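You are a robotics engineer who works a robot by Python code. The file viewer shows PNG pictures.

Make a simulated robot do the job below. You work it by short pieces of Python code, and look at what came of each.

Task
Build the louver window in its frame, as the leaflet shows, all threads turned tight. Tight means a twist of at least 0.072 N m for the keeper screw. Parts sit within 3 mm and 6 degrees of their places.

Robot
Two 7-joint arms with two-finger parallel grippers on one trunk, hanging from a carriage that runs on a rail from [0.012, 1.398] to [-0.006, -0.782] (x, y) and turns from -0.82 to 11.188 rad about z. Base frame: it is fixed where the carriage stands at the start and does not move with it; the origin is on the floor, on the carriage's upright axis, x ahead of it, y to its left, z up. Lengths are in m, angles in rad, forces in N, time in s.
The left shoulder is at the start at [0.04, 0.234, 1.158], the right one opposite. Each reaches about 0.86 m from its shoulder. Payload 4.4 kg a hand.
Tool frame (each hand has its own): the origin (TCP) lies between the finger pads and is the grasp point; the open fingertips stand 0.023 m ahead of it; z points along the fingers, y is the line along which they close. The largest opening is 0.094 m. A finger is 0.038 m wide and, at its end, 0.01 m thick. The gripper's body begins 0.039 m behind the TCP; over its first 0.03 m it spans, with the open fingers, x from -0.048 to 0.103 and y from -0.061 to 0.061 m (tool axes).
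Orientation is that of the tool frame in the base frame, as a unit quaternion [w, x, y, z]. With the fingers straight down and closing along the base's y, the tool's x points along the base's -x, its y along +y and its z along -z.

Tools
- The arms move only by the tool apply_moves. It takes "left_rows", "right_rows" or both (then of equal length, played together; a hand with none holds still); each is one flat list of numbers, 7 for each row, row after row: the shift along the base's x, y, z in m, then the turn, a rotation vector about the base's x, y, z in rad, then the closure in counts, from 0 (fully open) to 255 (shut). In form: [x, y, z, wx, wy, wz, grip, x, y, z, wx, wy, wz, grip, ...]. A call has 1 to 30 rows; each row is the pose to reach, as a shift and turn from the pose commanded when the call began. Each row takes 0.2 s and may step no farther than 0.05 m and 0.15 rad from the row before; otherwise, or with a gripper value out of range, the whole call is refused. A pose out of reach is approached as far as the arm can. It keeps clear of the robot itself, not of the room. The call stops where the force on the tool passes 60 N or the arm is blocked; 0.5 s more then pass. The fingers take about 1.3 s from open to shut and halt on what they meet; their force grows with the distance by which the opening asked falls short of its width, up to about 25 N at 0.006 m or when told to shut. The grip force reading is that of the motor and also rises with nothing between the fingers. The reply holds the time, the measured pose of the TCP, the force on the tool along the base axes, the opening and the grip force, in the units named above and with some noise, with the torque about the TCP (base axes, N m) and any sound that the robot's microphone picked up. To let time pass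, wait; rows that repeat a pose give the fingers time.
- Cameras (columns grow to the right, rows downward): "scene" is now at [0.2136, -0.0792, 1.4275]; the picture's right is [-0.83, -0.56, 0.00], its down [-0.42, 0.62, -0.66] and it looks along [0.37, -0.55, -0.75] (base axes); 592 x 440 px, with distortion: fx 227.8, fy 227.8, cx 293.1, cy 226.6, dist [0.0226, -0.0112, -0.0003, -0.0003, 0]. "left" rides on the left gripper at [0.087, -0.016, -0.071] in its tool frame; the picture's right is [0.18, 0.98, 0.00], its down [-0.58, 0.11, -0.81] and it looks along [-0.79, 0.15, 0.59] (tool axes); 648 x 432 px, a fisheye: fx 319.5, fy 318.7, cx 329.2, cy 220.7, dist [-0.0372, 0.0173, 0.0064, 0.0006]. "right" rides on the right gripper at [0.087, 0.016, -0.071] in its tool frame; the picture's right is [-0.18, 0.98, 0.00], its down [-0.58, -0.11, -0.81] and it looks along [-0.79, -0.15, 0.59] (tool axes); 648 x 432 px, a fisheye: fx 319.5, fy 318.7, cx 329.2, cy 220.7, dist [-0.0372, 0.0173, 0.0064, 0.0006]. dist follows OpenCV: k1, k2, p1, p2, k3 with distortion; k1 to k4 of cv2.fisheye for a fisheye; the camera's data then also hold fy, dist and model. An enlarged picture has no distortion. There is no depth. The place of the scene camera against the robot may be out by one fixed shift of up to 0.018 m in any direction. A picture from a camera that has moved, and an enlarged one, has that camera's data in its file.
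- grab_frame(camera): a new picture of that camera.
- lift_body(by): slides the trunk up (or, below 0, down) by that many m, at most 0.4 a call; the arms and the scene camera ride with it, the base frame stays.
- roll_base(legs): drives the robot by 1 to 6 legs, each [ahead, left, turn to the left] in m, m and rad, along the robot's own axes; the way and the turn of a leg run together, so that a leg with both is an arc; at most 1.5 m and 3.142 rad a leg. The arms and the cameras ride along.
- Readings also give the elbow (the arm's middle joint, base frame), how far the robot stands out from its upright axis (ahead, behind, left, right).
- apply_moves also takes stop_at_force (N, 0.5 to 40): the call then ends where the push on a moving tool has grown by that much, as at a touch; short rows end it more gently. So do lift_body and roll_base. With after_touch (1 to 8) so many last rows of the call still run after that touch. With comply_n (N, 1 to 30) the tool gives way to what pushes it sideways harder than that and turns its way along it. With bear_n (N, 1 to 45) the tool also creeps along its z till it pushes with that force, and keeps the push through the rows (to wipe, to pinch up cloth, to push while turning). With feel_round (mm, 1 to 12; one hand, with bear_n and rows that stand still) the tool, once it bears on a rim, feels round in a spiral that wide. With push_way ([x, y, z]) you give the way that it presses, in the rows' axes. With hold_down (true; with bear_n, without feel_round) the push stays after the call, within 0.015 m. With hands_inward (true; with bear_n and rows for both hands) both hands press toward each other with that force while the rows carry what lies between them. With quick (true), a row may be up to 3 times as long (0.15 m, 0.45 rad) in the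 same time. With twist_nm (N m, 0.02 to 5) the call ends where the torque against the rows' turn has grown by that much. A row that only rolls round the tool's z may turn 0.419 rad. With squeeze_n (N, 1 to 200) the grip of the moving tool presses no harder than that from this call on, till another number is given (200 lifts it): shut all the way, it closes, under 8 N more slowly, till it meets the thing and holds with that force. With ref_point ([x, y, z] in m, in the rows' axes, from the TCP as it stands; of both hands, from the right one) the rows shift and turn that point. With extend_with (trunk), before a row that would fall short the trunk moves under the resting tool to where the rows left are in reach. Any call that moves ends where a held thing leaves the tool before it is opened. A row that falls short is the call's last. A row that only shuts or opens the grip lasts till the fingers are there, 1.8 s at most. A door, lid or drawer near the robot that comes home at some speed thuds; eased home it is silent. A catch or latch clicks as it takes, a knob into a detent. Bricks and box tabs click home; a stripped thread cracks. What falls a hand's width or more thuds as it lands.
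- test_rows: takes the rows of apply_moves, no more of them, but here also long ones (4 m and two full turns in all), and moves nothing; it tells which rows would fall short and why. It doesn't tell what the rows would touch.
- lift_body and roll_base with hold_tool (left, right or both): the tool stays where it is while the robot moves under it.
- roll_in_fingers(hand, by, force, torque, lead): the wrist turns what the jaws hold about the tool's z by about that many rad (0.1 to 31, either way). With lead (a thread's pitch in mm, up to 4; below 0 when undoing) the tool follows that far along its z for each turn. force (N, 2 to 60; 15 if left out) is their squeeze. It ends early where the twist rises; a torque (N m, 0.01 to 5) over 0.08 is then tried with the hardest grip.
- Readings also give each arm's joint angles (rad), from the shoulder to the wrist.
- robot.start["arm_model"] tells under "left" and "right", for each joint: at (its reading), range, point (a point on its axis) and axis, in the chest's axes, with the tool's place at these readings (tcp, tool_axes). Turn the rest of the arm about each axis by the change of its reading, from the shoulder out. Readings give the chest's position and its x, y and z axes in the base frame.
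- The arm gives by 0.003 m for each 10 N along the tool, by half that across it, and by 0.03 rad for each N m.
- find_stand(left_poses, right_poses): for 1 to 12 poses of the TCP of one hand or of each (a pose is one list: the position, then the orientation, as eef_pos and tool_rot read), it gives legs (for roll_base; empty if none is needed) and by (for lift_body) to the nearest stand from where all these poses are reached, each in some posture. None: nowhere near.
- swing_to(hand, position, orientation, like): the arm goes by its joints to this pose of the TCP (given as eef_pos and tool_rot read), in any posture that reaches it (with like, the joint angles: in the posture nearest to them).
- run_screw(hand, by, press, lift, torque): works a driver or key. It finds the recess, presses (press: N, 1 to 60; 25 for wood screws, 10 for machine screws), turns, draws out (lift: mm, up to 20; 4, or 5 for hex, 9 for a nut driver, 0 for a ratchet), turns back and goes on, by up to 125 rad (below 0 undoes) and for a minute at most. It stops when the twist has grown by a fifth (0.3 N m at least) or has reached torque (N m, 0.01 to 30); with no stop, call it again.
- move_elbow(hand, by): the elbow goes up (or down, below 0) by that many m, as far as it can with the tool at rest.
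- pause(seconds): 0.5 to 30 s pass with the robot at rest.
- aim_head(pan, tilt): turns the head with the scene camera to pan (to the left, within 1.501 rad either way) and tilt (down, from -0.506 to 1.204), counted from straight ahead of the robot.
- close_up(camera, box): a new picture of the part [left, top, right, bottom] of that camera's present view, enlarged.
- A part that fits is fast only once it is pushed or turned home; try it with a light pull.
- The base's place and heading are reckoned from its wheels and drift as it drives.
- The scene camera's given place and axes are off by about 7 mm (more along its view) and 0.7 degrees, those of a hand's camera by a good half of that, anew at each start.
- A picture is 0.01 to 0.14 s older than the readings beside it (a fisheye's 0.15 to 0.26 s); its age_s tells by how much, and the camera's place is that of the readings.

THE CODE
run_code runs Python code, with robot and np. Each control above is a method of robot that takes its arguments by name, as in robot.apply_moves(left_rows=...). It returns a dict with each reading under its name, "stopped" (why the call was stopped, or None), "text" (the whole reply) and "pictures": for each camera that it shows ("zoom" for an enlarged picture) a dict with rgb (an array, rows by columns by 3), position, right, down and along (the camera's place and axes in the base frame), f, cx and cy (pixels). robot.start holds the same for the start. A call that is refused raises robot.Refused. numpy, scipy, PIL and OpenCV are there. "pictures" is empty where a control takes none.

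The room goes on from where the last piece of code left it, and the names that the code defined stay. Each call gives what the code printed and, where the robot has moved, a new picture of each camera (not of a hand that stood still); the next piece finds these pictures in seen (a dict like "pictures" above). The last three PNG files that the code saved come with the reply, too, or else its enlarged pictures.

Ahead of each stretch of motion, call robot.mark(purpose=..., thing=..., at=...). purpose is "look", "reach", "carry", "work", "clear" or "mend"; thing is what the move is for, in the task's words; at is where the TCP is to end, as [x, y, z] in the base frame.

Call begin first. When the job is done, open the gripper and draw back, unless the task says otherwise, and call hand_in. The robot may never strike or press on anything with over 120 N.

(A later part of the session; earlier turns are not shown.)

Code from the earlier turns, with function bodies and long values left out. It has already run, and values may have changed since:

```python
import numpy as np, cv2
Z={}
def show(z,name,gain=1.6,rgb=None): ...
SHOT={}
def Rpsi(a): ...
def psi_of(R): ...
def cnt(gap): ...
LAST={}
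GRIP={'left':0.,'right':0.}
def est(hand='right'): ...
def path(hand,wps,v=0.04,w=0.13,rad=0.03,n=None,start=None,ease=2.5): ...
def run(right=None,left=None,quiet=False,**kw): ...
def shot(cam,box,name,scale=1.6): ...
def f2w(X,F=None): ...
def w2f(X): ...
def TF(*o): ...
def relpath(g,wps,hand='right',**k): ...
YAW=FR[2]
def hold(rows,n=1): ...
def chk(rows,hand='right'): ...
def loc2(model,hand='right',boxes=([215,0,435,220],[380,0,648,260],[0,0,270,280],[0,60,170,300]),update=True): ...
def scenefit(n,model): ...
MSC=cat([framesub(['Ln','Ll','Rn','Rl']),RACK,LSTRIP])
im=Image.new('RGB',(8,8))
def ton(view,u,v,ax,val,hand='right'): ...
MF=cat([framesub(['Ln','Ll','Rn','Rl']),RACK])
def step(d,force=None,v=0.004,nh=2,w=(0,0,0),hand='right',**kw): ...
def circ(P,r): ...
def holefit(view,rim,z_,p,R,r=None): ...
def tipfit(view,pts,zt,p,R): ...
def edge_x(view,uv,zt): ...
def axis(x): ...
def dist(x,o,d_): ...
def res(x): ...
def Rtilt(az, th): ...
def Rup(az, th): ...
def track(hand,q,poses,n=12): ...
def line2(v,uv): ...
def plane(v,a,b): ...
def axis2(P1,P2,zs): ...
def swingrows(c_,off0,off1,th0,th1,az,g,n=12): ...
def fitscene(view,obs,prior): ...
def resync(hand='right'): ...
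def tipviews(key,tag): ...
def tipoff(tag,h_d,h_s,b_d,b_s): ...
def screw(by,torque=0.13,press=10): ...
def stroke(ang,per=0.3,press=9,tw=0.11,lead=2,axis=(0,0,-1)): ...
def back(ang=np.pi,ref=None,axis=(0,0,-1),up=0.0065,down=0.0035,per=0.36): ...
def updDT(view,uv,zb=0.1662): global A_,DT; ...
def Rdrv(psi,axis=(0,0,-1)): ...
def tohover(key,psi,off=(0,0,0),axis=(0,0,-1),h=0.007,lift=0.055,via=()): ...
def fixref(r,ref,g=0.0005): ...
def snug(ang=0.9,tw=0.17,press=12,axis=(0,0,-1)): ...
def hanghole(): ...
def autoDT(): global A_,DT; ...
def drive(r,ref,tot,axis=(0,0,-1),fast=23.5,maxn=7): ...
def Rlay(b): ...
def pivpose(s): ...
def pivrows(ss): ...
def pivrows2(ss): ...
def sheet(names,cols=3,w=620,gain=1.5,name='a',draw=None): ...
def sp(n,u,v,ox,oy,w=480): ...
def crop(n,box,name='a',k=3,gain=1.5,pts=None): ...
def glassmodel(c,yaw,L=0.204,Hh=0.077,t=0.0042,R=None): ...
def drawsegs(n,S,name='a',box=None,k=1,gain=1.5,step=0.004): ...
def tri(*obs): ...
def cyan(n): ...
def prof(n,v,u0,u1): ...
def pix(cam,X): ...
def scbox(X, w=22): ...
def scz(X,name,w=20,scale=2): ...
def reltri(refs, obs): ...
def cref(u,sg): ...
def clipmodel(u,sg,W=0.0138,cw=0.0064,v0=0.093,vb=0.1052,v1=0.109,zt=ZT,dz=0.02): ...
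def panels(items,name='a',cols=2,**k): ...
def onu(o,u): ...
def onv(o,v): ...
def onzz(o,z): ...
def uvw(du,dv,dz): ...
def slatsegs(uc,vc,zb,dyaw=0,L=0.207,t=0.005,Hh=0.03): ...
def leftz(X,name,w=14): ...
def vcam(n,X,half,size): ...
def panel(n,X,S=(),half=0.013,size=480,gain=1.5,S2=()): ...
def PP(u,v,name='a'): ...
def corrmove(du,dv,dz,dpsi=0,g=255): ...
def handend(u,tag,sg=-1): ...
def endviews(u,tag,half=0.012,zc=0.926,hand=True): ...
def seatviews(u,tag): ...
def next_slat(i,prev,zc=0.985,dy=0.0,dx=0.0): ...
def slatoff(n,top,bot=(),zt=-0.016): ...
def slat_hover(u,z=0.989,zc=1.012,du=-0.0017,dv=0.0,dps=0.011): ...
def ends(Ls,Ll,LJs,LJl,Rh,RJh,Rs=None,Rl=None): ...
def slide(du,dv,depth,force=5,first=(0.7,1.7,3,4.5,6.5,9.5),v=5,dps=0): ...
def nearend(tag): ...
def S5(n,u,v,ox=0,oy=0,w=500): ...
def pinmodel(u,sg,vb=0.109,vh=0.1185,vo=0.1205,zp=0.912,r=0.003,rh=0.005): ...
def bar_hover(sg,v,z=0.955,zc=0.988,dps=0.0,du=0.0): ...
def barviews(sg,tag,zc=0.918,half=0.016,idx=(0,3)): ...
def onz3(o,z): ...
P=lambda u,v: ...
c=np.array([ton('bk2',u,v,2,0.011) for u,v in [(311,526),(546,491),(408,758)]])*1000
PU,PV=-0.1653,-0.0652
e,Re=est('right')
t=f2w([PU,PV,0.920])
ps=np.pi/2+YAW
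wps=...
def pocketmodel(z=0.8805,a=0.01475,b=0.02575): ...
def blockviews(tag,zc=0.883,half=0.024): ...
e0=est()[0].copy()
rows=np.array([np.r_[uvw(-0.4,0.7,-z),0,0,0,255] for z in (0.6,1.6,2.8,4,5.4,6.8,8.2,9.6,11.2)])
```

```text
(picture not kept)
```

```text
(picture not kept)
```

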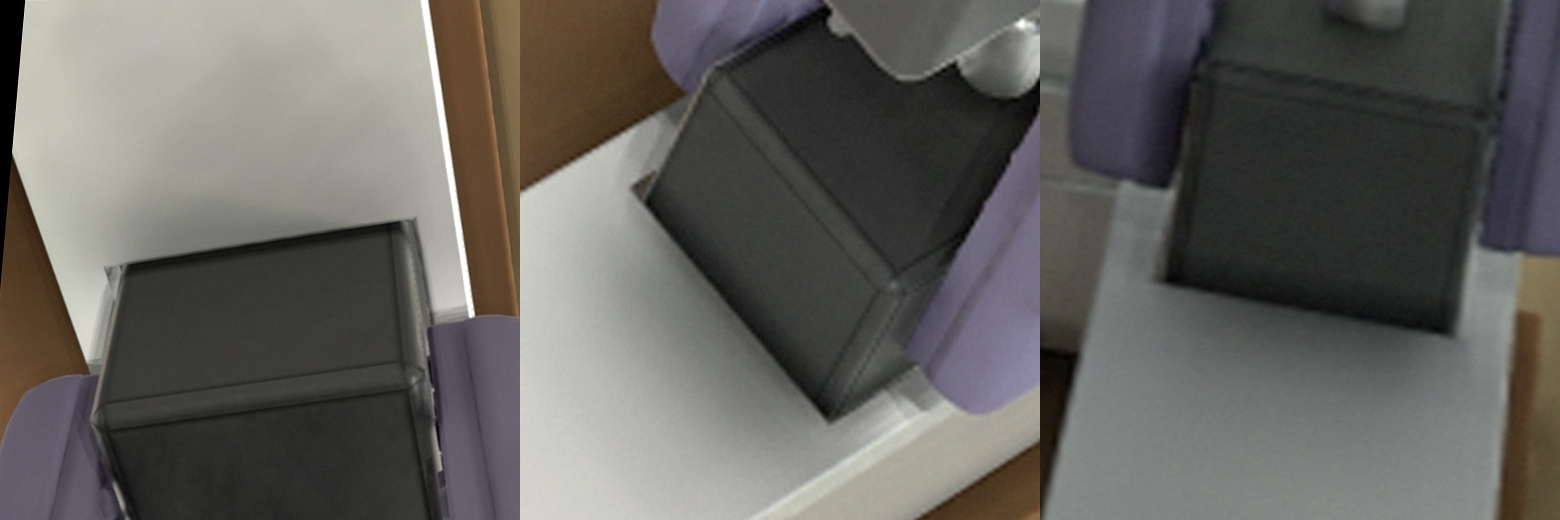

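```python
print('top far corners',TF(PP(893,281),PP(1487,115)),TF(PP(713,68),PP(1203,68)))
print('pocket far',TF(PP(630,189),PP(1150,283)),TF(PP(831,421),PP(1458,336)))
print('hand: top near on v',onv(PP(95,422),PV-0.0245),onv(PP(419,375),PV-0.0245))
print(LAST['r']['text'])
```

```text
top far corners (array([-178.9742,  -40.7261,  901.5918]), array([0.85, 0.85])) (array([-152.7809,  -41.2227,  901.0858]), array([0.77, 0.77]))
pocket far (array([-151.6365,  -39.1442,  880.4288]), array([0.51, 0.51])) (array([-180.5233,  -39.6919,  880.3399]), array([0.3, 0.3]))
hand: top near on v [-151.613   -89.7     902.1053] [-178.2144  -89.7     902.4297]
time_s: 741.0
left_eef_pos: [0.3893, -0.2688, 1.0605]
left_tool_rot: [-0.5, -0.501, 0.501, -0.499]
left_force: [0.2, 0.4, 0.4]
left_mean force: [0.51, 0.01, -0.7]
left_ft_torque: [0.0, -0.03, -0.01]
left_finger_gap: 0.0397
left_gripper_force: 0.0
left_joint angles: [0.922, 0.691, -0.771, 1.342, 2.585, -1.609, 1.763]
left_elbow: [0.0676, -0.1456, 1.0122]
right_eef_pos: [0.3913, -1.05, 0.9115]
right_tool_rot: [-0.002, -0.703, 0.711, -0.002]
right_force: [0.2, 0.5, 0.4]
right_mean force: [-0.8, 0.58, 5.78]
right_ft_torque: [-0.04, -0.03, 0.03]
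right_finger_gap: 0.0272
right_gripper_force: 25.2
right_joint angles: [0.93, 1.967, -1.52, 2.351, 1.335, -1.021, -0.667]
right_elbow: [0.1972, -1.2425, 1.2505]
right joints allow a turn about the tool's z of: [3.665, -2.269]
trunk travel left (down, up): [-0.397, 0.373]
robot x, y, heading: [-0.0064, -0.6837, 0.437]
stands out: [0.66, 0.132, 0.538, 0.658]
chest position: [-0.0072, -0.6832, 1.1798]
chest axes: [[0.9073, 0.4205, 0.0], [-0.4205, 0.9073, 0.0], [0.0, 0.0, 1.0]]
head pan, tilt: [-0.976, 0.846]
heard: snap
stopped in row 11 (right hand): the force on the tool changed by as much as was asked; the commanded pose now lies on the row's line, as far along as the tool got
at 741 s; pictures: none, as the robot has not moved
```

```python
e,Re=est('right'); g40=cnt(0.042)
robot.mark(purpose='clear',thing='operator block',at=[float(e[0]),float(e[1]),0.955])
r=run(right=relpath(g40,[(np.r_[e[:2],0.955],None,g40)],v=0.03,ease=1.5))
e,Re=est('right'); t=f2w([-0.096,0,0.961]); gc=cnt(0.002)
robot.mark(purpose='work',thing='glass slat 4',at=list(map(float,f2w([-0.096,0,0.9545]))))
wps=[(e+[0.012,0.012,0.02],Rpsi(1.62),g40+30),(t+[-0.005,-0.005,0.014],Rpsi(1.85),gc),(t,Rpsi(1.87),gc)]
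rows=hold(path('right',wps,v=0.03,w=0.13,rad=0.012,ease=2.5),2); print(np.round(rows[:,:3]+e,3)); chk(rows)
r=run(right=rows)
z=shot('right',[200,20,470,290],'ps1',1.2); X=f2w([-0.096,0,0.935]); leftz(X,'ps1l',24); scz(X,'ps1s',20,1.0)
im.save('s.png'); im.save('s2.png'); panels([('ps1',X,()),('ps1s',X,()),('ps1l',X,())],'a',half=0.035,cols=3,size=440,gain=1.6)
```

```text
right est [ 0.3903 -1.0509  0.955 ] psi 1.5575 | rep-est [-0.9855  1.6659  0.789 ] [-5.4562  2.2635  2.0062] 
   F [-0.8, -0.5, -0.1] T [0.01, -0.05, 0.0] gap 0.0424 0.1 q [0.949, 2.04, -1.403, 2.391, 1.461, -1.108, -0.723]
[[ 0.393 -1.049  0.959]
 [ 0.4   -1.042  0.97 ]
 [ 0.416 -1.026  0.975]
 [ 0.435 -1.01   0.975]
 [ 0.452 -0.994  0.974]
 [ 0.46  -0.987  0.965]
 [ 0.461 -0.986  0.961]
 [ 0.461 -0.986  0.961]
 [ 0.461 -0.986  0.961]]
9 every row is in reach
right est [ 0.4613 -0.9857  0.961 ] psi 1.8700 | rep-est [-0.3568  0.9679  1.19  ] [-7.0969  1.0882  4.7488] 
   F [-0.9, 0.3, -0.1] T [0.01, -0.03, 0.03] gap 0.0035 0.2 q [0.925, 1.754, -1.19, 2.274, 1.485, -1.311, -0.887]
at 745 s; pictures: scene, right, left, s.png, s2.png, a.png
```

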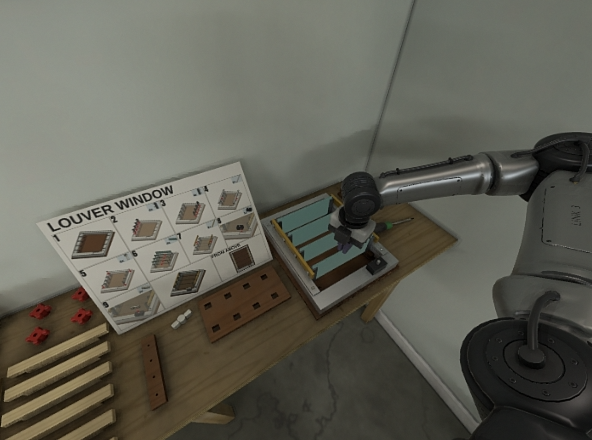

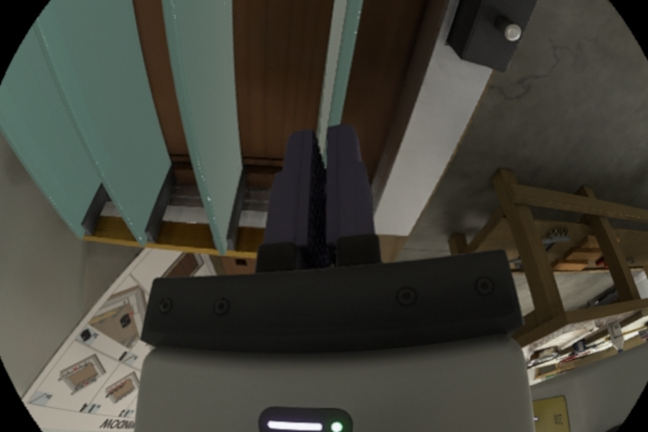

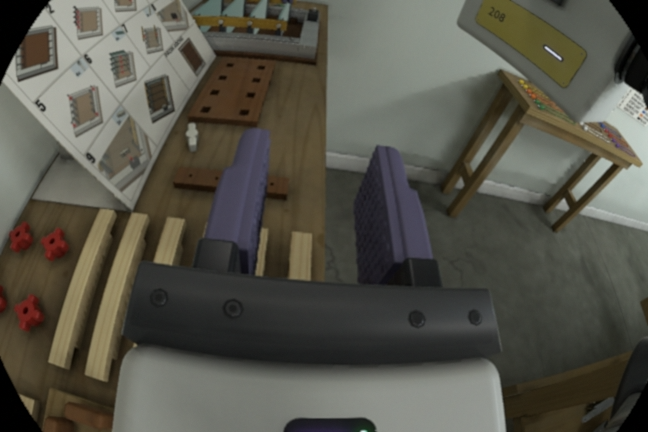

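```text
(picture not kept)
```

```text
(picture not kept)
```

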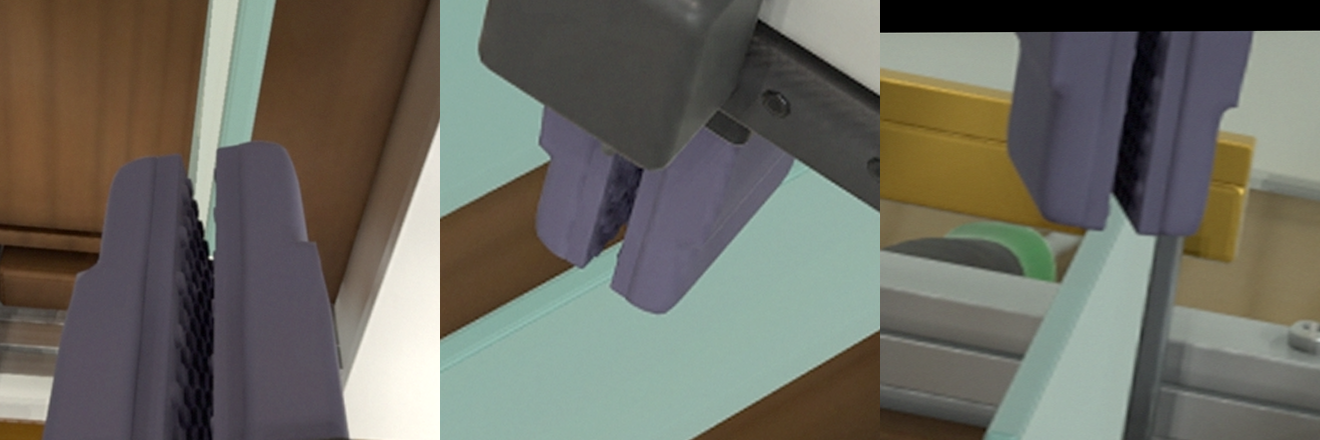

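```python
e0=est()[0].copy(); g=GRIP['right']
rows=np.array([[0,0,-z/1000,0,0,0,g] for z in (1.5,3.5,5.3,6.7,8,9.2,10.4,11.6,12.8,14,15)])
r=run(right=hold(rows,2),stop_at_force=15)
print('sank',(e0-est()[0])*1000,r.get('right_mean force')); print([l for l in r['text'].split('\n') if 'heard' in l or 'mean' in l])
im.save('s.png')
```

```text
aim was [ 0.4613 -0.9857  0.946 ]
right est [ 0.4616 -0.9831  0.9553] psi 1.8700 | rep-est [0. 0. 0.] [-0.382  -3.3607  4.6463] 
   F [-0.6, 1.2, 4.3] T [-0.02, 0.05, 0.0] gap 0.0039 0.0 q [0.909, 1.749, -1.203, 2.274, 1.466, -1.283, -0.876]
>> stopped in row 10 (right hand): the force on the tool changed by as much as was asked; the commanded pose now lies on the row's line, as far along as the tool got ["stopped in row 10 (right hand): the force on the tool changed by as much as was asked; the commanded pose now lies on the row's line, as far along as the tool got"]
sank [-0.2674 -2.5486  5.6686] None
[]
at 747 s; pictures: scene, right, left, s.png
```

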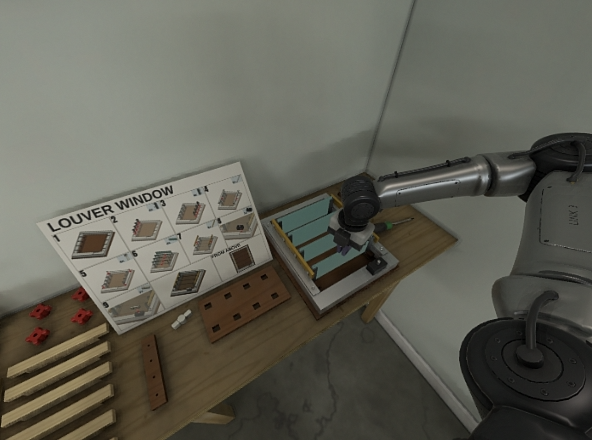

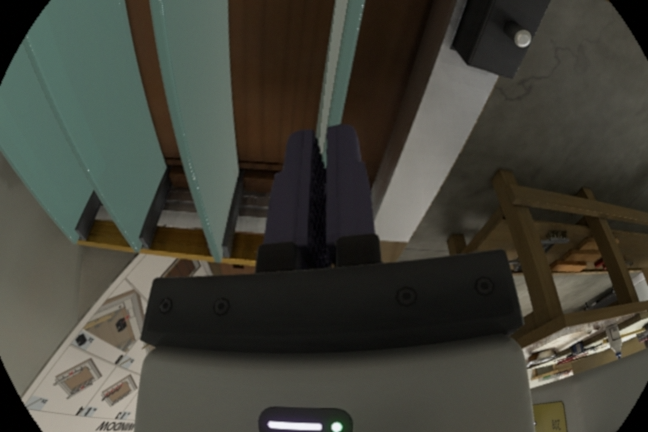

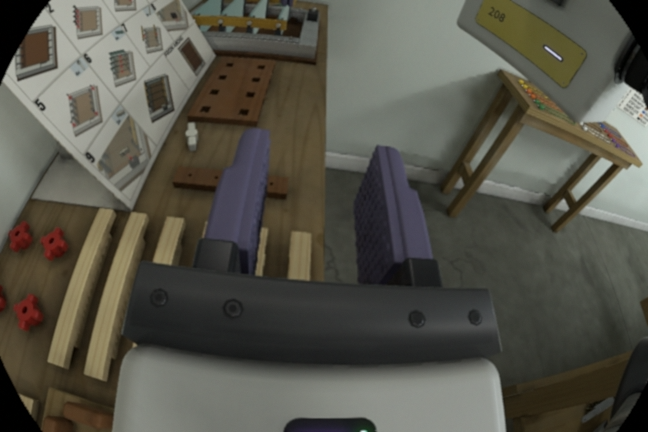

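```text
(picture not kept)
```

```python
e,Re=est('right'); t=f2w([0.0,0.1125,0.9545]); g=GRIP['right']
robot.mark(purpose='work',thing='link bar',at=list(map(float,f2w([0,0.1125,0.948]))))
wps=[(e+[0.002,0.002,0.02],None,g),(t+[-0.003,-0.003,0.021],Rpsi(1.878),g),(t,Rpsi(1.878),g)]
rows=hold(path('right',wps,v=0.03,w=0.13,rad=0.012,ease=2.5),1); print(np.round(rows[:,:3]+e,3)); chk(rows)
r=run(right=rows)
X=f2w([0,0.1125,0.928]); leftz(X,'ps2l',30); shot('right',[200,20,470,290],'ps2',1.2)
im.save('s.png'); im.save('s2.png'); panels([('ps2',X,()),('ps2l',X,())],'a',half=0.04,cols=2,size=440,gain=1.6)
```

```text
[[ 0.462 -0.983  0.961]
 [ 0.467 -0.977  0.974]
 [ 0.484 -0.959  0.975]
 [ 0.501 -0.939  0.975]
 [ 0.519 -0.919  0.975]
 [ 0.537 -0.899  0.975]
 [ 0.554 -0.88   0.974]
 [ 0.558 -0.875  0.96 ]
 [ 0.559 -0.874  0.954]
 [ 0.559 -0.874  0.954]]
10 every row is in reach
right est [ 0.5588 -0.8745  0.9545] psi 1.8780 | rep-est [-0.9247 -2.0295 -2.1553] [-2.8811 -0.2526  4.4402] 
   F [0.3, 0.5, -0.3] T [0.0, 0.01, 0.03] gap 0.0036 0.0 q [0.976, 1.293, -1.065, 1.991, 1.401, -1.573, -0.789]
at 750 s; pictures: scene, right, s.png, s2.png, a.png
```

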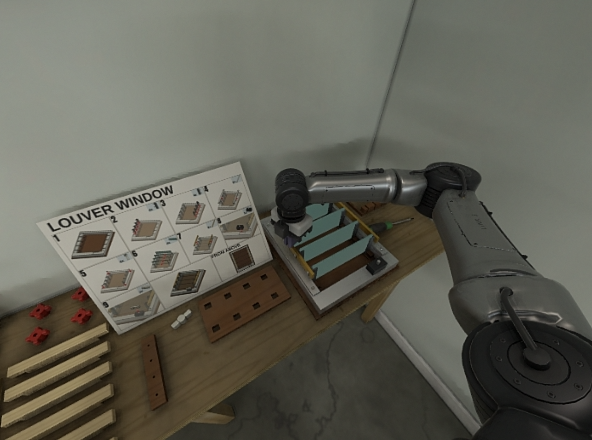

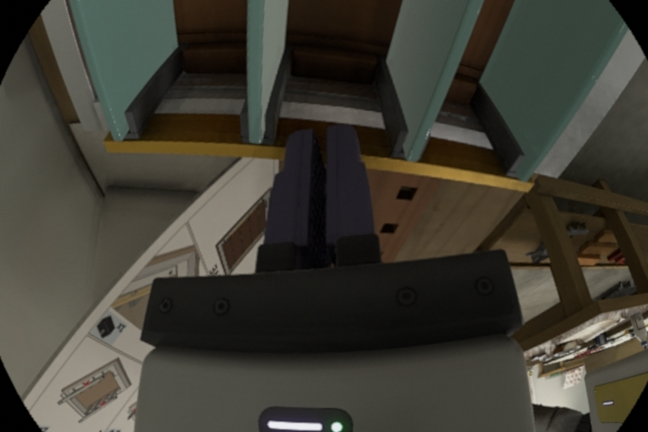

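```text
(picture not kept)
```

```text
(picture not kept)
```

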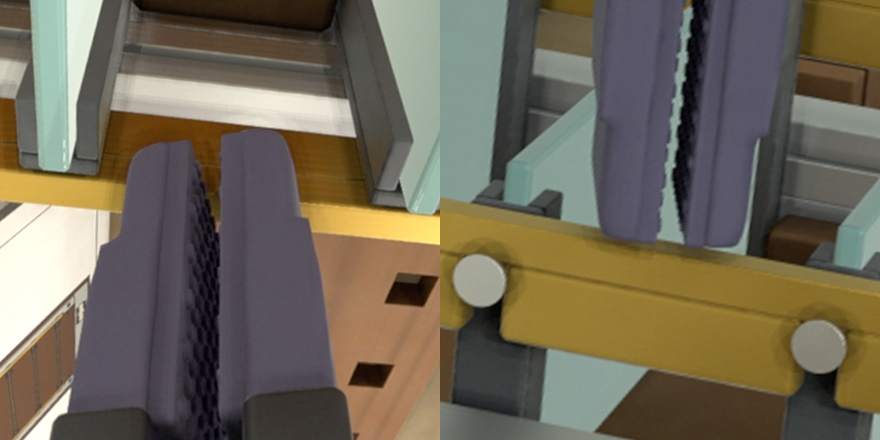

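```python
e0=est()[0].copy(); g=GRIP['right']
rows=np.array([[0,0,-z/1000,0,0,0,g] for z in (1.5,3.2,4.7,6,7.2,8.4,9.6,10.8,12,13.2,14.2)])
r=run(right=hold(rows,2),stop_at_force=15)
print('sank',(e0-est()[0])*1000); print([l for l in r['text'].split('\n') if 'heard' in l or 'mean' in l])
X=f2w([0,0.1125,0.92]); leftz(X,'ps3l',30)
im.save('s.png'); im.save('s2.png'); panels([('ps2l',X,()),('ps3l',X,())],'a',half=0.04,cols=2,size=520,gain=1.6)
```

```text
aim was [ 0.5588 -0.8745  0.9403]
right est [ 0.5588 -0.8761  0.9481] psi 1.8780 | rep-est [0. 0. 0.] [-1.7403  0.298   4.5305] 
   F [-0.7, -0.6, -0.1] T [0.01, 0.0, -0.04] gap 0.0036 0.1 q [0.967, 1.29, -1.066, 1.988, 1.393, -1.564, -0.789]
>> stopped in row 11 (right hand): the force on the tool changed by as much as was asked; the commanded pose now lies on the row's line, as far along as the tool got ["stopped in row 11 (right hand): the force on the tool changed by as much as was asked; the commanded pose now lies on the row's line, as far along as the tool got"]
sank [-0.0281  1.6494  6.4492]
[]
at 752 s; pictures: scene, right, s.png, s2.png, a.png
```

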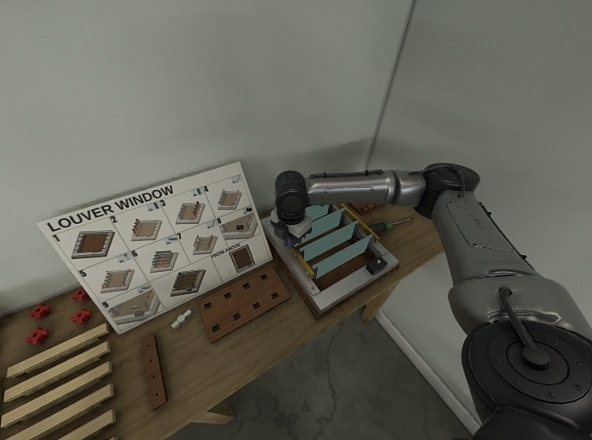

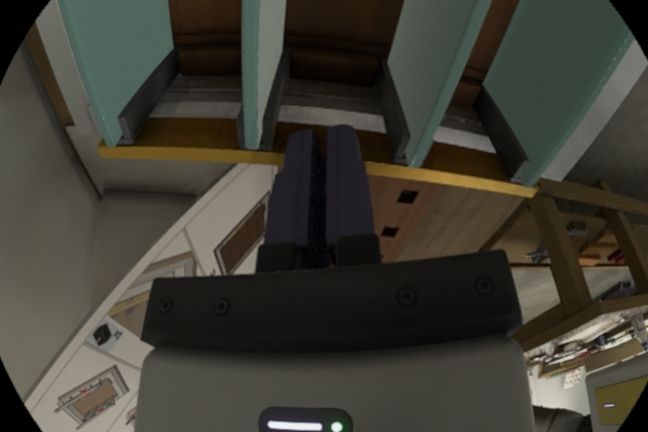

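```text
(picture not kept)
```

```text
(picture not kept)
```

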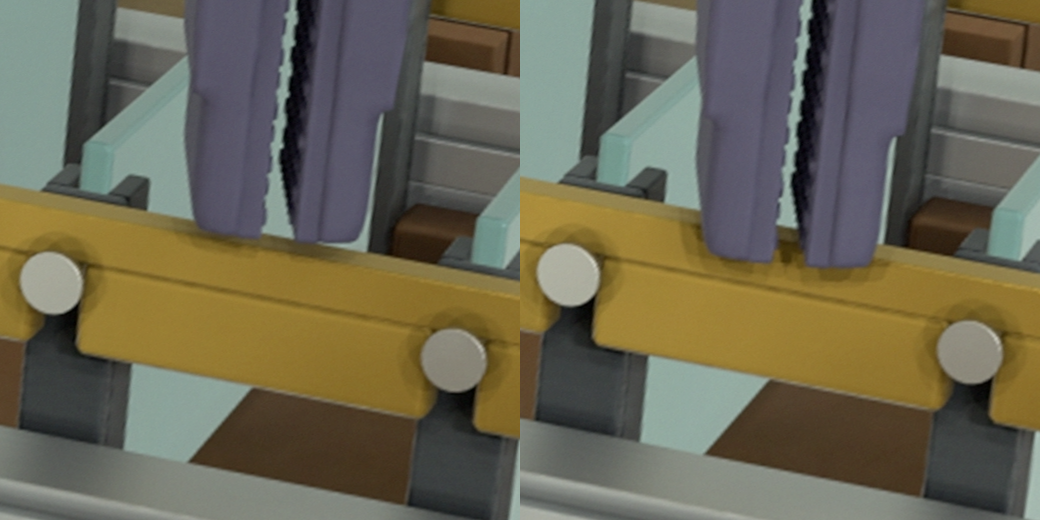

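```python
e,Re=est('right'); HK=np.array([0.5468,-0.5452]); PH=1.876; g32=cnt(0.032); g=GRIP['right']
robot.mark(purpose='reach',thing='wing handle',at=[0.55,-0.5467,0.868])
wps=[(e+[0,0.003,0.024],None,g),(e+[-0.006,0.08,0.024],None,g-20),(np.r_[HK[0]-0.002,HK[1]-0.015,0.945],Rpsi(PH),g32),(np.r_[HK,0.905],Rpsi(PH),g32),(np.r_[HK,0.873],Rpsi(PH),g32)]
rows=hold(path('right',wps,v=0.035,w=0.14,rad=0.018,ease=3),2); print(np.round(np.c_[rows[:,:3]+e,rows[:,6]],3)); chk(rows)
r=run(right=rows)
z=shot('right',[230,50,430,250],'hk1',1.5); im.save('s.png'); im.save('s2.png'); show(z,'a',1.2)
```

```text
[[  0.559  -0.875   0.954 249.574]
 [  0.559  -0.87    0.969 248.559]
 [  0.556  -0.842   0.972 241.474]
 [  0.554  -0.808   0.972 232.724]
 [  0.552  -0.775   0.97  223.977]
 [  0.551  -0.741   0.966 215.248]
 [  0.55   -0.708   0.962 206.519]
 [  0.549  -0.674   0.958 197.79 ]
 [  0.548  -0.64    0.954 189.061]
 [  0.546  -0.607   0.95  180.332]
 [  0.545  -0.573   0.946 171.647]
 [  0.546  -0.552   0.922 168.191]
 [  0.547  -0.545   0.895 168.191]
 [  0.547  -0.545   0.879 168.191]
 [  0.547  -0.545   0.873 168.191]
 [  0.547  -0.545   0.873 168.191]
 [  0.547  -0.545   0.873 168.191]]
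17 every row is in reach
right est [ 0.5468 -0.5452  0.873 ] psi 1.8760 | rep-est [0.8255 0.6391 0.6262] [-5.7293  2.5064  3.587 ] 
   F [0.1, 0.4, -0.6] T [0.0, 0.0, -0.01] gap 0.0316 0.1 q [1.084, 0.424, -1.236, 1.501, 1.124, -1.655, -0.463]
at 756 s; pictures: scene, right, s.png, s2.png, a.png
```

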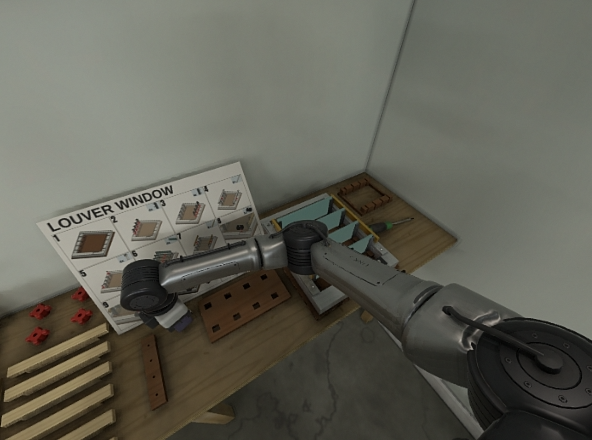

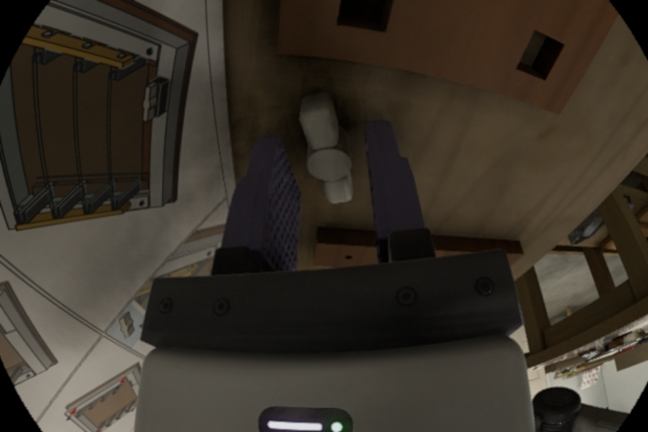

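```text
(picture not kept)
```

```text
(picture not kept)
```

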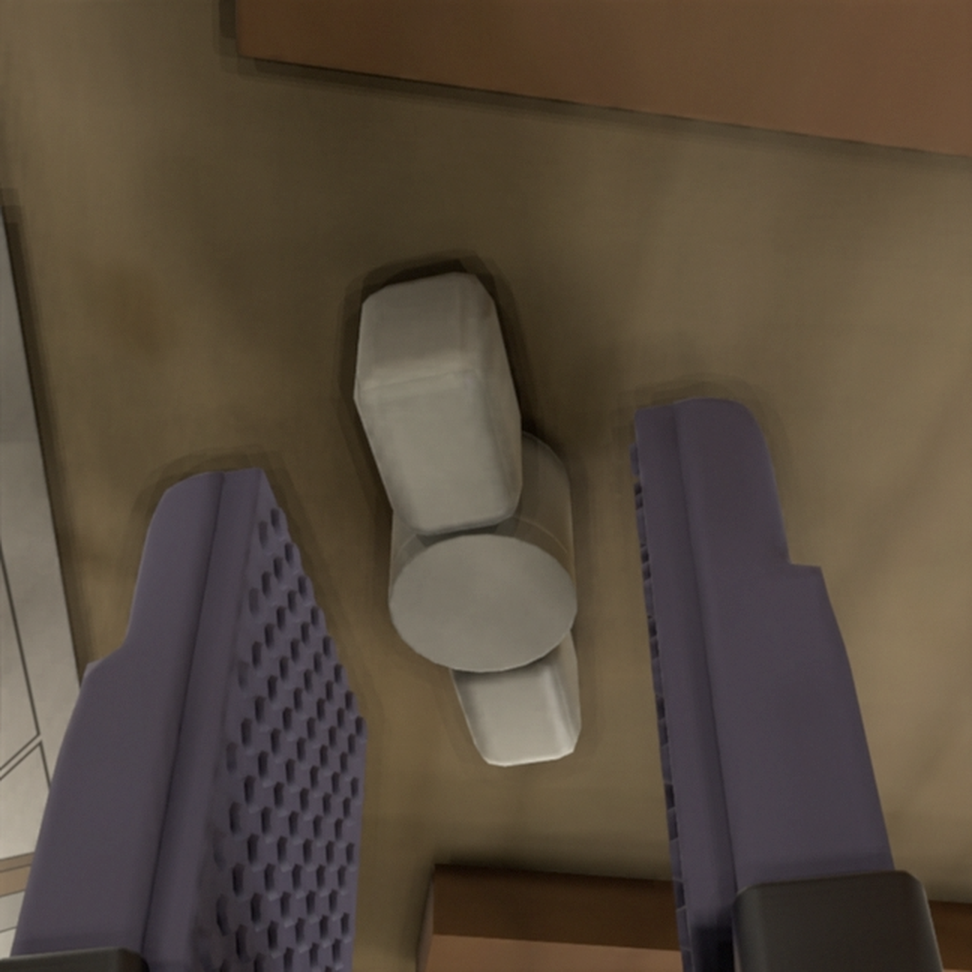

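```python
def circfit(n,pts,zt):
    Q=np.array([ton(n,u,v,2,zt)[:2] for u,v in pts]); A=np.c_[2*Q,np.ones(len(Q))]; s=np.linalg.lstsq(A,(Q**2).sum(1),rcond=None)[0]; r=np.sqrt(s[2]+s[0]**2+s[1]**2)
    return s[:2]*1000,r*1000,np.std(np.linalg.norm(Q-s[:2],axis=1))*1000
rim=[(391,603),(402,570),(440,542),(480,534),(525,541),(562,568),(577,603),(562,641),(520,666),(480,671),(435,662),(402,635)]
for zt in (0.017,0.019,0.021): print(zt,circfit('hk1',rim,zt))
for zt in (0.021,0.023):
    print(zt,[np.round(ton('hk1',u,v,2,zt+0.001)*1000,1).tolist() for u,v in [(356,398),(388,500),(453,672),(478,752)]],[np.round(ton('hk1',u,v,2,zt)*1000,1).tolist() for u,v in [(412,378),(530,762)]])
```

```text
0.017 (array([3.6609, 0.7985]), np.float64(8.703813050460036), np.float64(0.09040244701931208))
0.019 (array([1.7236, 0.4335]), np.float64(8.899133467439912), np.float64(0.09243114910028098))
0.021 (array([-0.2137,  0.0684]), np.float64(9.094453884419789), np.float64(0.09445985118124561))
0.021 [[24.4, -6.1, 22.0], [13.5, -6.1, 22.0], [-9.8, -5.0, 22.0], [-23.1, -4.9, 22.0]] [[26.1, -0.9, 21.0], [-24.7, 0.7, 21.0]]
0.023 [[23.0, -6.6, 24.0], [11.8, -6.6, 24.0], [-11.9, -5.5, 24.0], [-25.5, -5.4, 24.0]] [[24.8, -1.3, 23.0], [-27.2, 0.3, 23.0]]
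at 756 s; pictures: none, as the robot has not moved
```

```python
Re=est()[1]; d=np.r_[Re@np.array([0.0005,0.0002,0.0066]),0,0,0.026]
rows=np.array([np.r_[np.array(d)*0.35,g32+2],np.r_[np.array(d)*0.8,g32+6],np.r_[d,g32+15],np.r_[d,255]])
r=run(right=hold(rows,1))
z=shot('right',[230,50,430,250],'hk2',1.5); im.save('s.png'); im.save('s2.png'); show(z,'a',1.4)
```

```text
right est [ 0.5468 -0.5457  0.8664] psi 1.9020 | rep-est [ 0.5806 -0.3733 -0.0805] [-5.804   1.9155  5.3083] 
   F [0.2, -0.8, -0.1] T [-0.08, -0.01, 0.0] gap 0.017 24.7 q [1.077, 0.426, -1.243, 1.494, 1.117, -1.641, -0.494]
at 757 s; pictures: scene, right, s.png, s2.png, a.png
```

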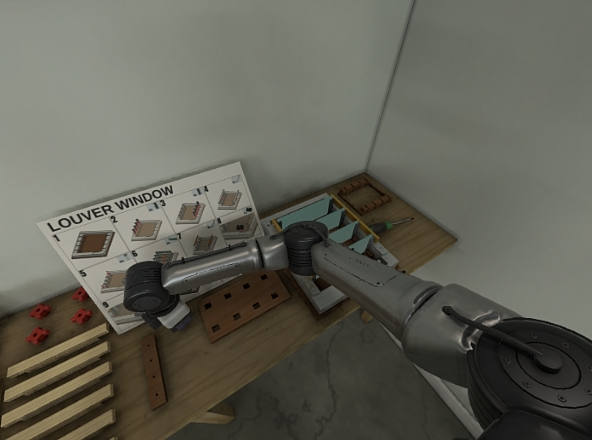

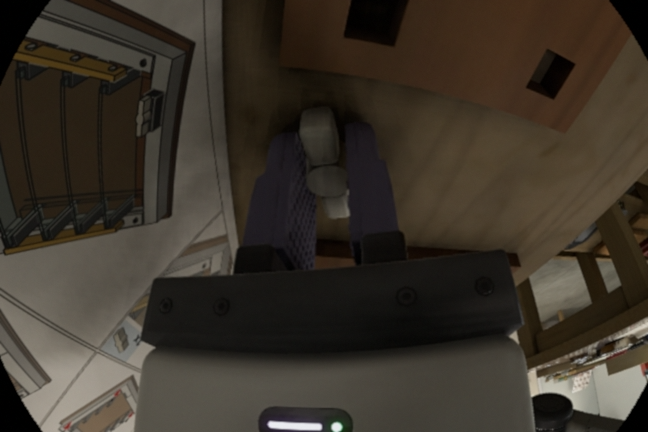

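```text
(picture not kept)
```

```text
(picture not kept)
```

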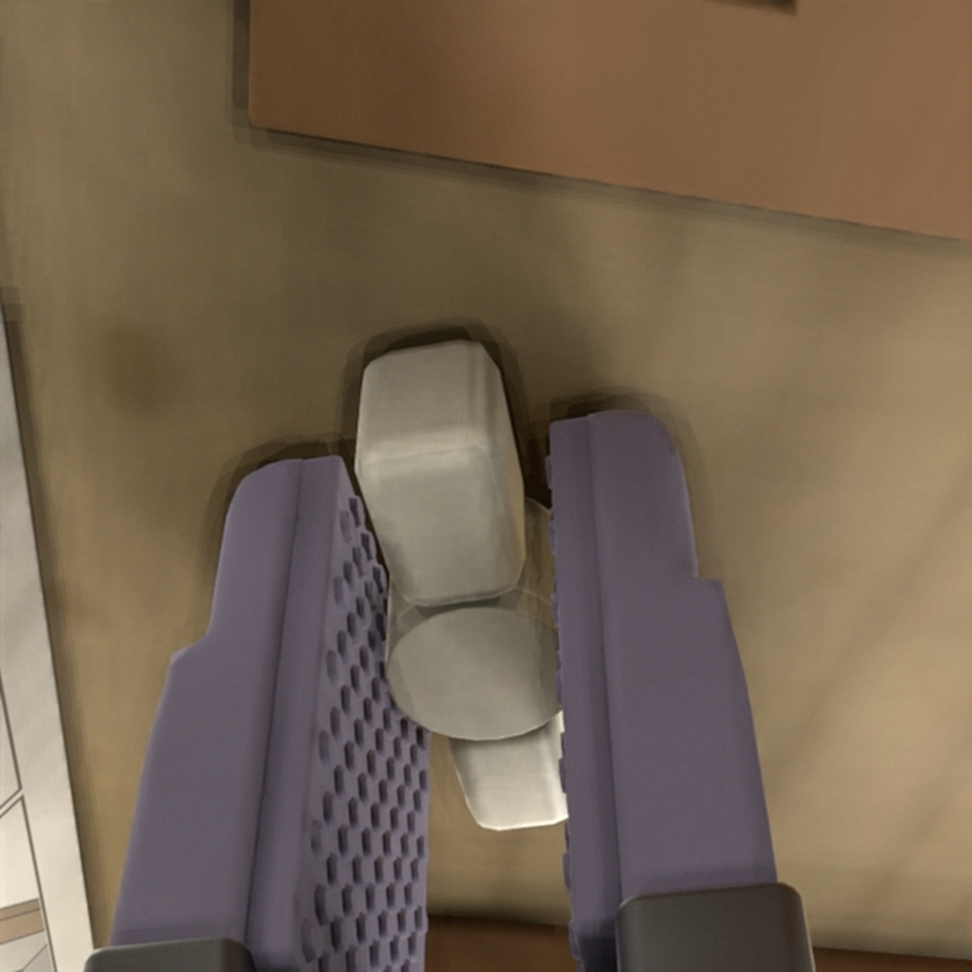

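```python
rim2=[(387,672),(398,640),(435,614),(480,607),(525,613),(553,630),(556,714),(520,735),(480,740),(435,732),(400,706)]
for zt in (0.012,0.0135,0.015): print(zt,circfit('hk2',rim2,zt))
zt=0.0155; print([np.round(ton('hk2',u,v,2,zt+0.001)*1000,1).tolist() for u,v in [(356,475),(386,570),(449,742),(473,815)]],[np.round(ton('hk2',u,v,2,zt)*1000,1).tolist() for u,v in [(416,456),(526,826)]])
e,Re=est('right'); t=f2w([PU-0.0008,PV+0.0012,0.9475]); ps=np.pi/2+YAW
wps=[(e+[-0.002,0,0.03],None,255),(e+[-0.03,-0.045,0.105],None,255),(t+[0.012,0.05,0.035],Rpsi(ps),255),(t+[0,0,0.016],Rpsi(ps),255),(t,Rpsi(ps),255)]
rows=hold(path('right',wps,v=0.038,w=0.13,rad=0.025,ease=3.5),2); print(np.round(rows[:,:3]+e,3)); chk(rows)
robot.mark(purpose='carry',thing='wing handle',at=list(map(float,f2w([PU,PV,0.929]))))
r=run(right=rows)
def handleviews(tag,zc=0.914,half=0.022):
    shot('scene',[230,170,410,330],'sc_b',1.0); scenefit('sc_b',MSC)
    p,R=loc2(MF,update=False); print('tool',w2f(p)*1000,psi_of(R)-YAW-np.pi/2,R[:2,2]); nm=LAST['names']
    z=shot('right',[250,50,410,230],tag+'h',1.0); SHOT[z['shot']]=SHOT[Z[nm[0]]['shot']]
    X=f2w([PU,PV,zc]); scz(X,tag+'s',16,1.0); leftz(X,tag+'l',18)
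    it=[(tag+'h',f2w([PU,PV-0.005,zc]),()),(tag+'s',X,()),(tag+'l',X,())]
    im.save('s.png'); im.save('s2.png'); panels(it,'a',half=half,cols=3,size=520,gain=1.5)
handleviews('w1_',half=0.026)
```

```text
0.012 (array([-0.373 , -0.1205]), np.float64(9.020431436098868), np.float64(0.1381770927634948))
0.0135 (array([-1.9842, -0.4269]), np.float64(9.181274219943559), np.float64(0.14064092039980117))
0.015 (array([-3.5955, -0.7334]), np.float64(9.342117003788266), np.float64(0.14310474803610446))
[[21.0, -6.7, 16.5], [10.3, -6.9, 16.5], [-14.3, -6.3, 16.5], [-27.3, -6.3, 16.5]] [[22.7, -1.2, 15.5], [-29.2, -0.6, 15.5]]
[[ 0.546 -0.546  0.872]
 [ 0.545 -0.546  0.888]
 [ 0.539 -0.555  0.912]
 [ 0.528 -0.572  0.941]
 [ 0.517 -0.595  0.967]
 [ 0.506 -0.629  0.972]
 [ 0.496 -0.665  0.973]
 [ 0.486 -0.7    0.974]
 [ 0.476 -0.736  0.975]
 [ 0.466 -0.771  0.976]
 [ 0.456 -0.807  0.977]
 [ 0.446 -0.842  0.978]
 [ 0.436 -0.878  0.979]
 [ 0.426 -0.913  0.98 ]
 [ 0.416 -0.949  0.981]
 [ 0.406 -0.984  0.982]
 [ 0.398 -1.018  0.975]
 [ 0.392 -1.041  0.965]
 [ 0.39  -1.049  0.953]
 [ 0.39  -1.049  0.948]
 [ 0.39  -1.049  0.948]
 [ 0.39  -1.049  0.948]]
22 every row is in reach
right est [ 0.3904 -1.0487  0.9475] psi 1.5575 | rep-est [2.5029 1.6091 0.1098] [-4.0929  2.1002  5.0741] 
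   F [0.3, 0.0, -0.6] T [-0.01, -0.01, -0.01] gap 0.017 25.3 q [0.855, 2.028, -1.361, 2.386, 1.449, -1.054, -0.705]
scene n 573 med px 0.11059867877123916 [-1.3118 -2.1393  0.5307 -3.7771  2.4132 -0.577 ]
L104 n [48, 63, 170, 169] med 0.20482028224579119 true [ 0.3927 -1.0474  0.9469] psi 1.5644 [-0.0102 -0.002 ] -est [ 2.3498  1.3384 -0.5546] -rep [-0.2 -0.3 -0.7]
tool [-163.7682  -62.6305  946.9454] 0.006907314078698157 [-0.0102 -0.002 ]
at 762 s; pictures: scene, right, s.png, s2.png, a.png
```

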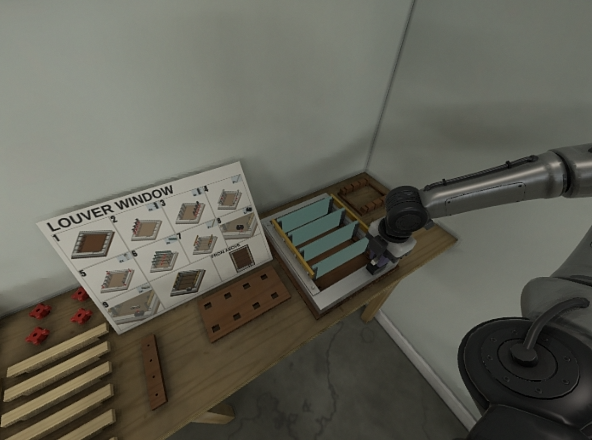

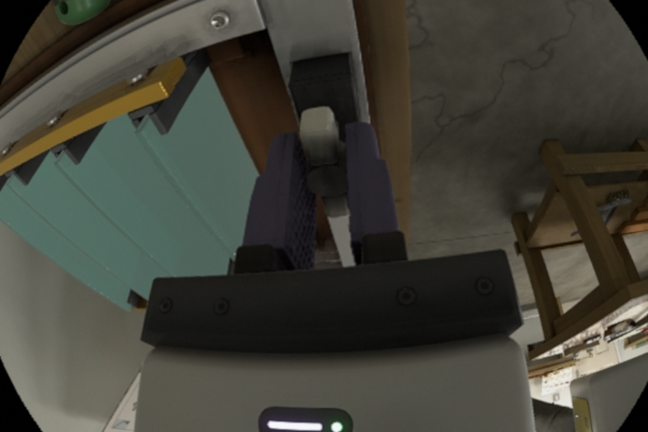

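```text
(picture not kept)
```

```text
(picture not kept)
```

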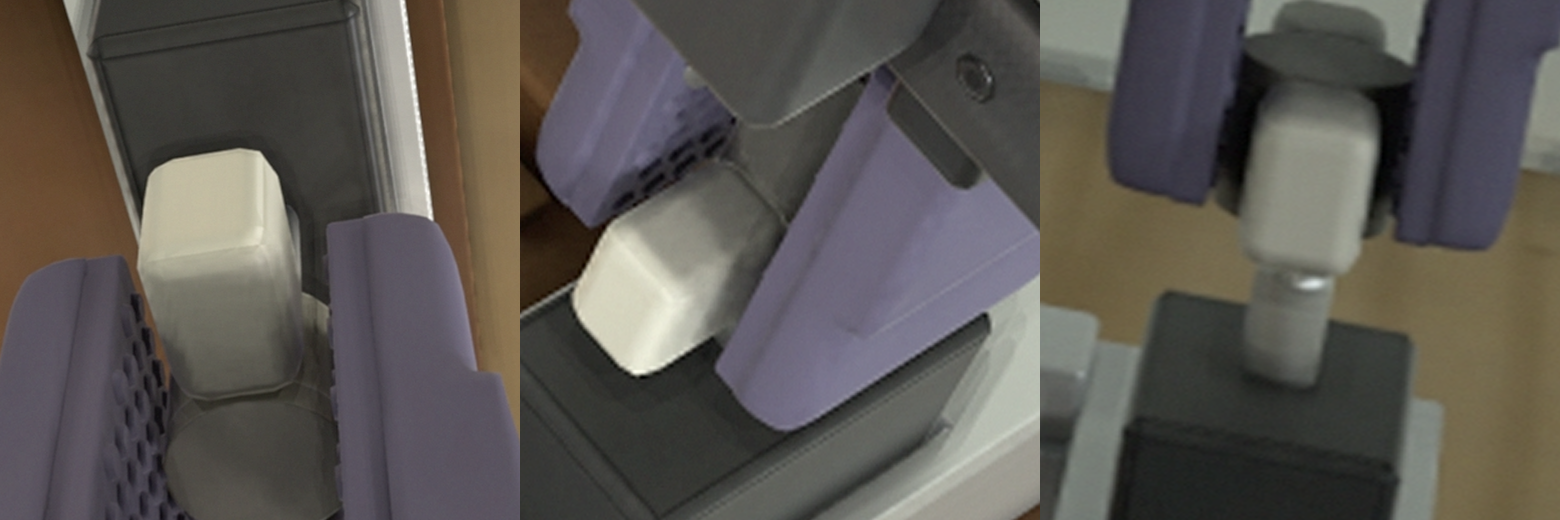

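```python
for zt in (0.045,0.0465,0.048):
    a=ton(*PP(88,54),2,zt)*1000; b=ton(*PP(359,12),2,zt)*1000; c=ton(*PP(136,200),2,zt)*1000; d=ton(*PP(391,210),2,zt)*1000
    print(zt,np.round([a,b,c,d],1).tolist())
print('stud right edge',ton(*PP(297,230),2,0.044)*1000,ton(*PP(300,255),2,0.040)*1000)
print('wing end (scene+left): top centre',TF(PP(640,262),PP(1312,137)),'bottom centre',TF(PP(607,338),PP(1299,262)))
print('block far top corners',TF(PP(658,514),PP(1395,470)))
print('left view, on v=PV: stud top',onv(PP(1293,277),PV),'base',onv(PP(1281,373),PV),'hub top',onv(PP(1327,60),PV+0.002),'hub bottom',onv(PP(1305,214),PV+0.002))
```

```text
0.045 [[27.0, -12.4, 45.0], [26.5, 14.7, 45.0], [8.7, -12.1, 45.0], [2.2, 14.7, 45.0]]
0.0465 [[26.2, -12.8, 46.5], [25.7, 14.6, 46.5], [7.6, -12.5, 46.5], [1.1, 14.6, 46.5]]
0.048 [[25.3, -13.2, 48.0], [24.9, 14.6, 48.0], [6.6, -12.9, 48.0], [-0.0, 14.6, 48.0]]
stud right edge [ 2.1822  4.3143 44.    ] [ 1.8512  4.4975 40.    ]
wing end (scene+left): top centre (array([-164.325 ,  -38.7591,  933.6055]), array([0.07, 0.07])) bottom centre (array([-165.1653,  -38.4804,  921.1717]), array([0.03, 0.03]))
block far top corners (array([-177.6145,  -42.4301,  901.2222]), array([0.51, 0.51]))
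left view, on v=PV: stud top [-164.9158  -65.2     912.134 ] base [-165.4564  -65.2     902.0709] hub top [-164.3763  -63.2     935.2872] hub bottom [-164.965  -63.2    919.322]
at 762 s; pictures: none, as the robot has not moved
```

```python
r=corrmove(-0.4,-1.4,-4.6,-0.012)
handleviews('w2_',half=0.026)
```

```text
right est [ 0.3899 -1.0501  0.9429] psi 1.5455 | rep-est [ 0.1593  1.1416 -0.0591] [-5.0861  1.0855  5.9495] 
   F [-0.2, -0.2, -0.5] T [0.0, -0.04, -0.03] gap 0.017 25.0 q [0.852, 2.026, -1.375, 2.382, 1.435, -1.038, -0.693]
scene n 556 med px 0.1014158801180048 [-0.94   -1.9548  0.6408 -3.5732  1.8777 -0.4078]
L105 n [58, 65, 131, 135] med 0.2591338193778619 true [ 0.3907 -1.0487  0.9427] psi 1.5494 [-0.0027 -0.0105] -est [ 0.7662  1.4241 -0.2474] -rep [ 0.6  0.3 -0.2]
tool [-165.7528  -63.9658  942.6526] -0.008091584033046884 [-0.0027 -0.0105]
at 763 s; pictures: scene, right, s.png, s2.png, a.png
```

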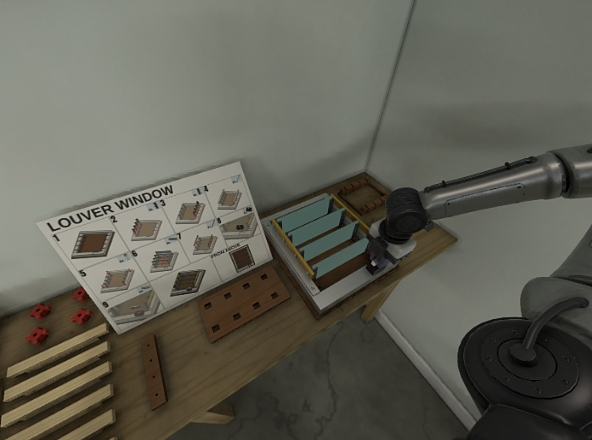

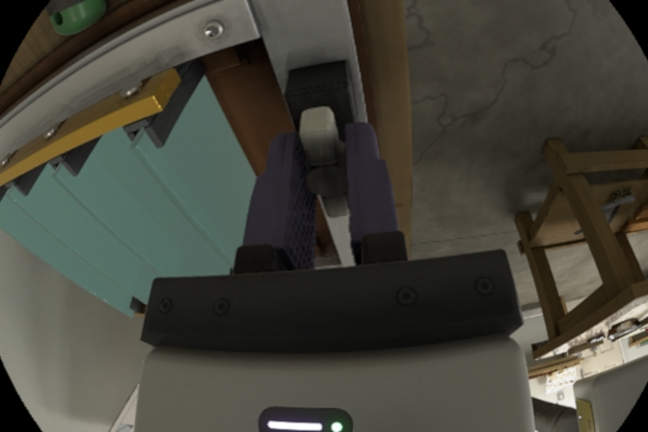

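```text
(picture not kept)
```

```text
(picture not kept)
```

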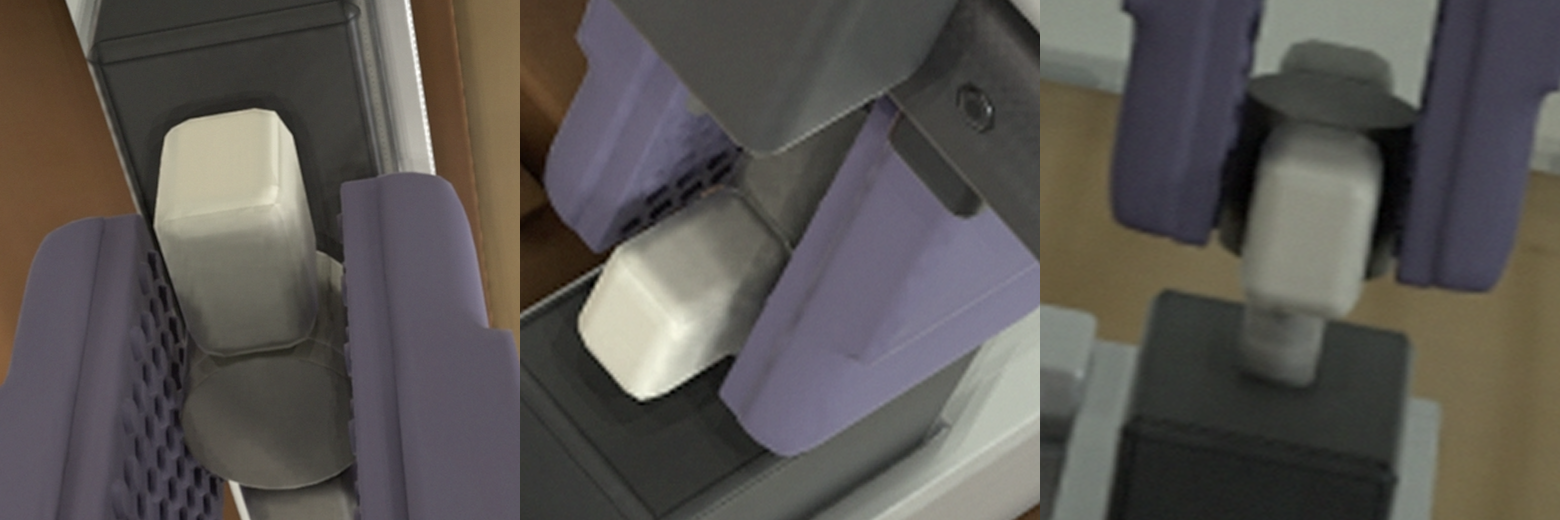

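```python
for zt in (0.0422,):
    a=ton(*PP(88,54),2,zt)*1000; b=ton(*PP(359,12),2,zt)*1000; c=ton(*PP(136,200),2,zt)*1000; d=ton(*PP(385,165),2,zt)*1000
    print(zt,np.round([a,b,c,d],1).tolist())
print('wing end: top centre',TF(PP(647,287),PP(1315,178)),'bottom centre',TF(PP(612,364),PP(1300,303)))
print('block far top corners',TF(PP(657,514),PP(1395,470)))
print('left view: stud base',onv(PP(1278,373),PV),'hub top',onv(PP(1333,100),PV),'hub bottom',onv(PP(1309,256),PV))
print('hub in hand',circfit('w2_h',[PP(*p)[1:] for p in [(183,422),(195,390),(230,364),(275,356),(320,363),(345,378),(348,462),(310,483),(272,488),(230,480),(197,456)]],0.012))
```

```text
0.0422 [[24.5, -14.6, 42.2], [24.1, 12.8, 42.2], [5.7, -14.6, 42.2], [5.3, 12.8, 42.2]]
wing end: top centre (array([-165.3466,  -40.533 ,  929.1503]), array([0.1, 0.1])) bottom centre (array([-166.0993,  -40.0021,  916.6514]), array([0.11, 0.11]))
block far top corners (array([-177.59  ,  -42.3025,  901.2685]), array([0.53, 0.53]))
left view: stud base [-165.159   -65.2     902.0146] hub top [-165.679   -65.2     930.8576] hub bottom [-166.1137  -65.2     914.575 ]
hub in hand (array([-0.2451, -0.0745]), np.float64(8.883747850526138), np.float64(0.15617072060688894))
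at 763 s; pictures: none, as the robot has not moved
```

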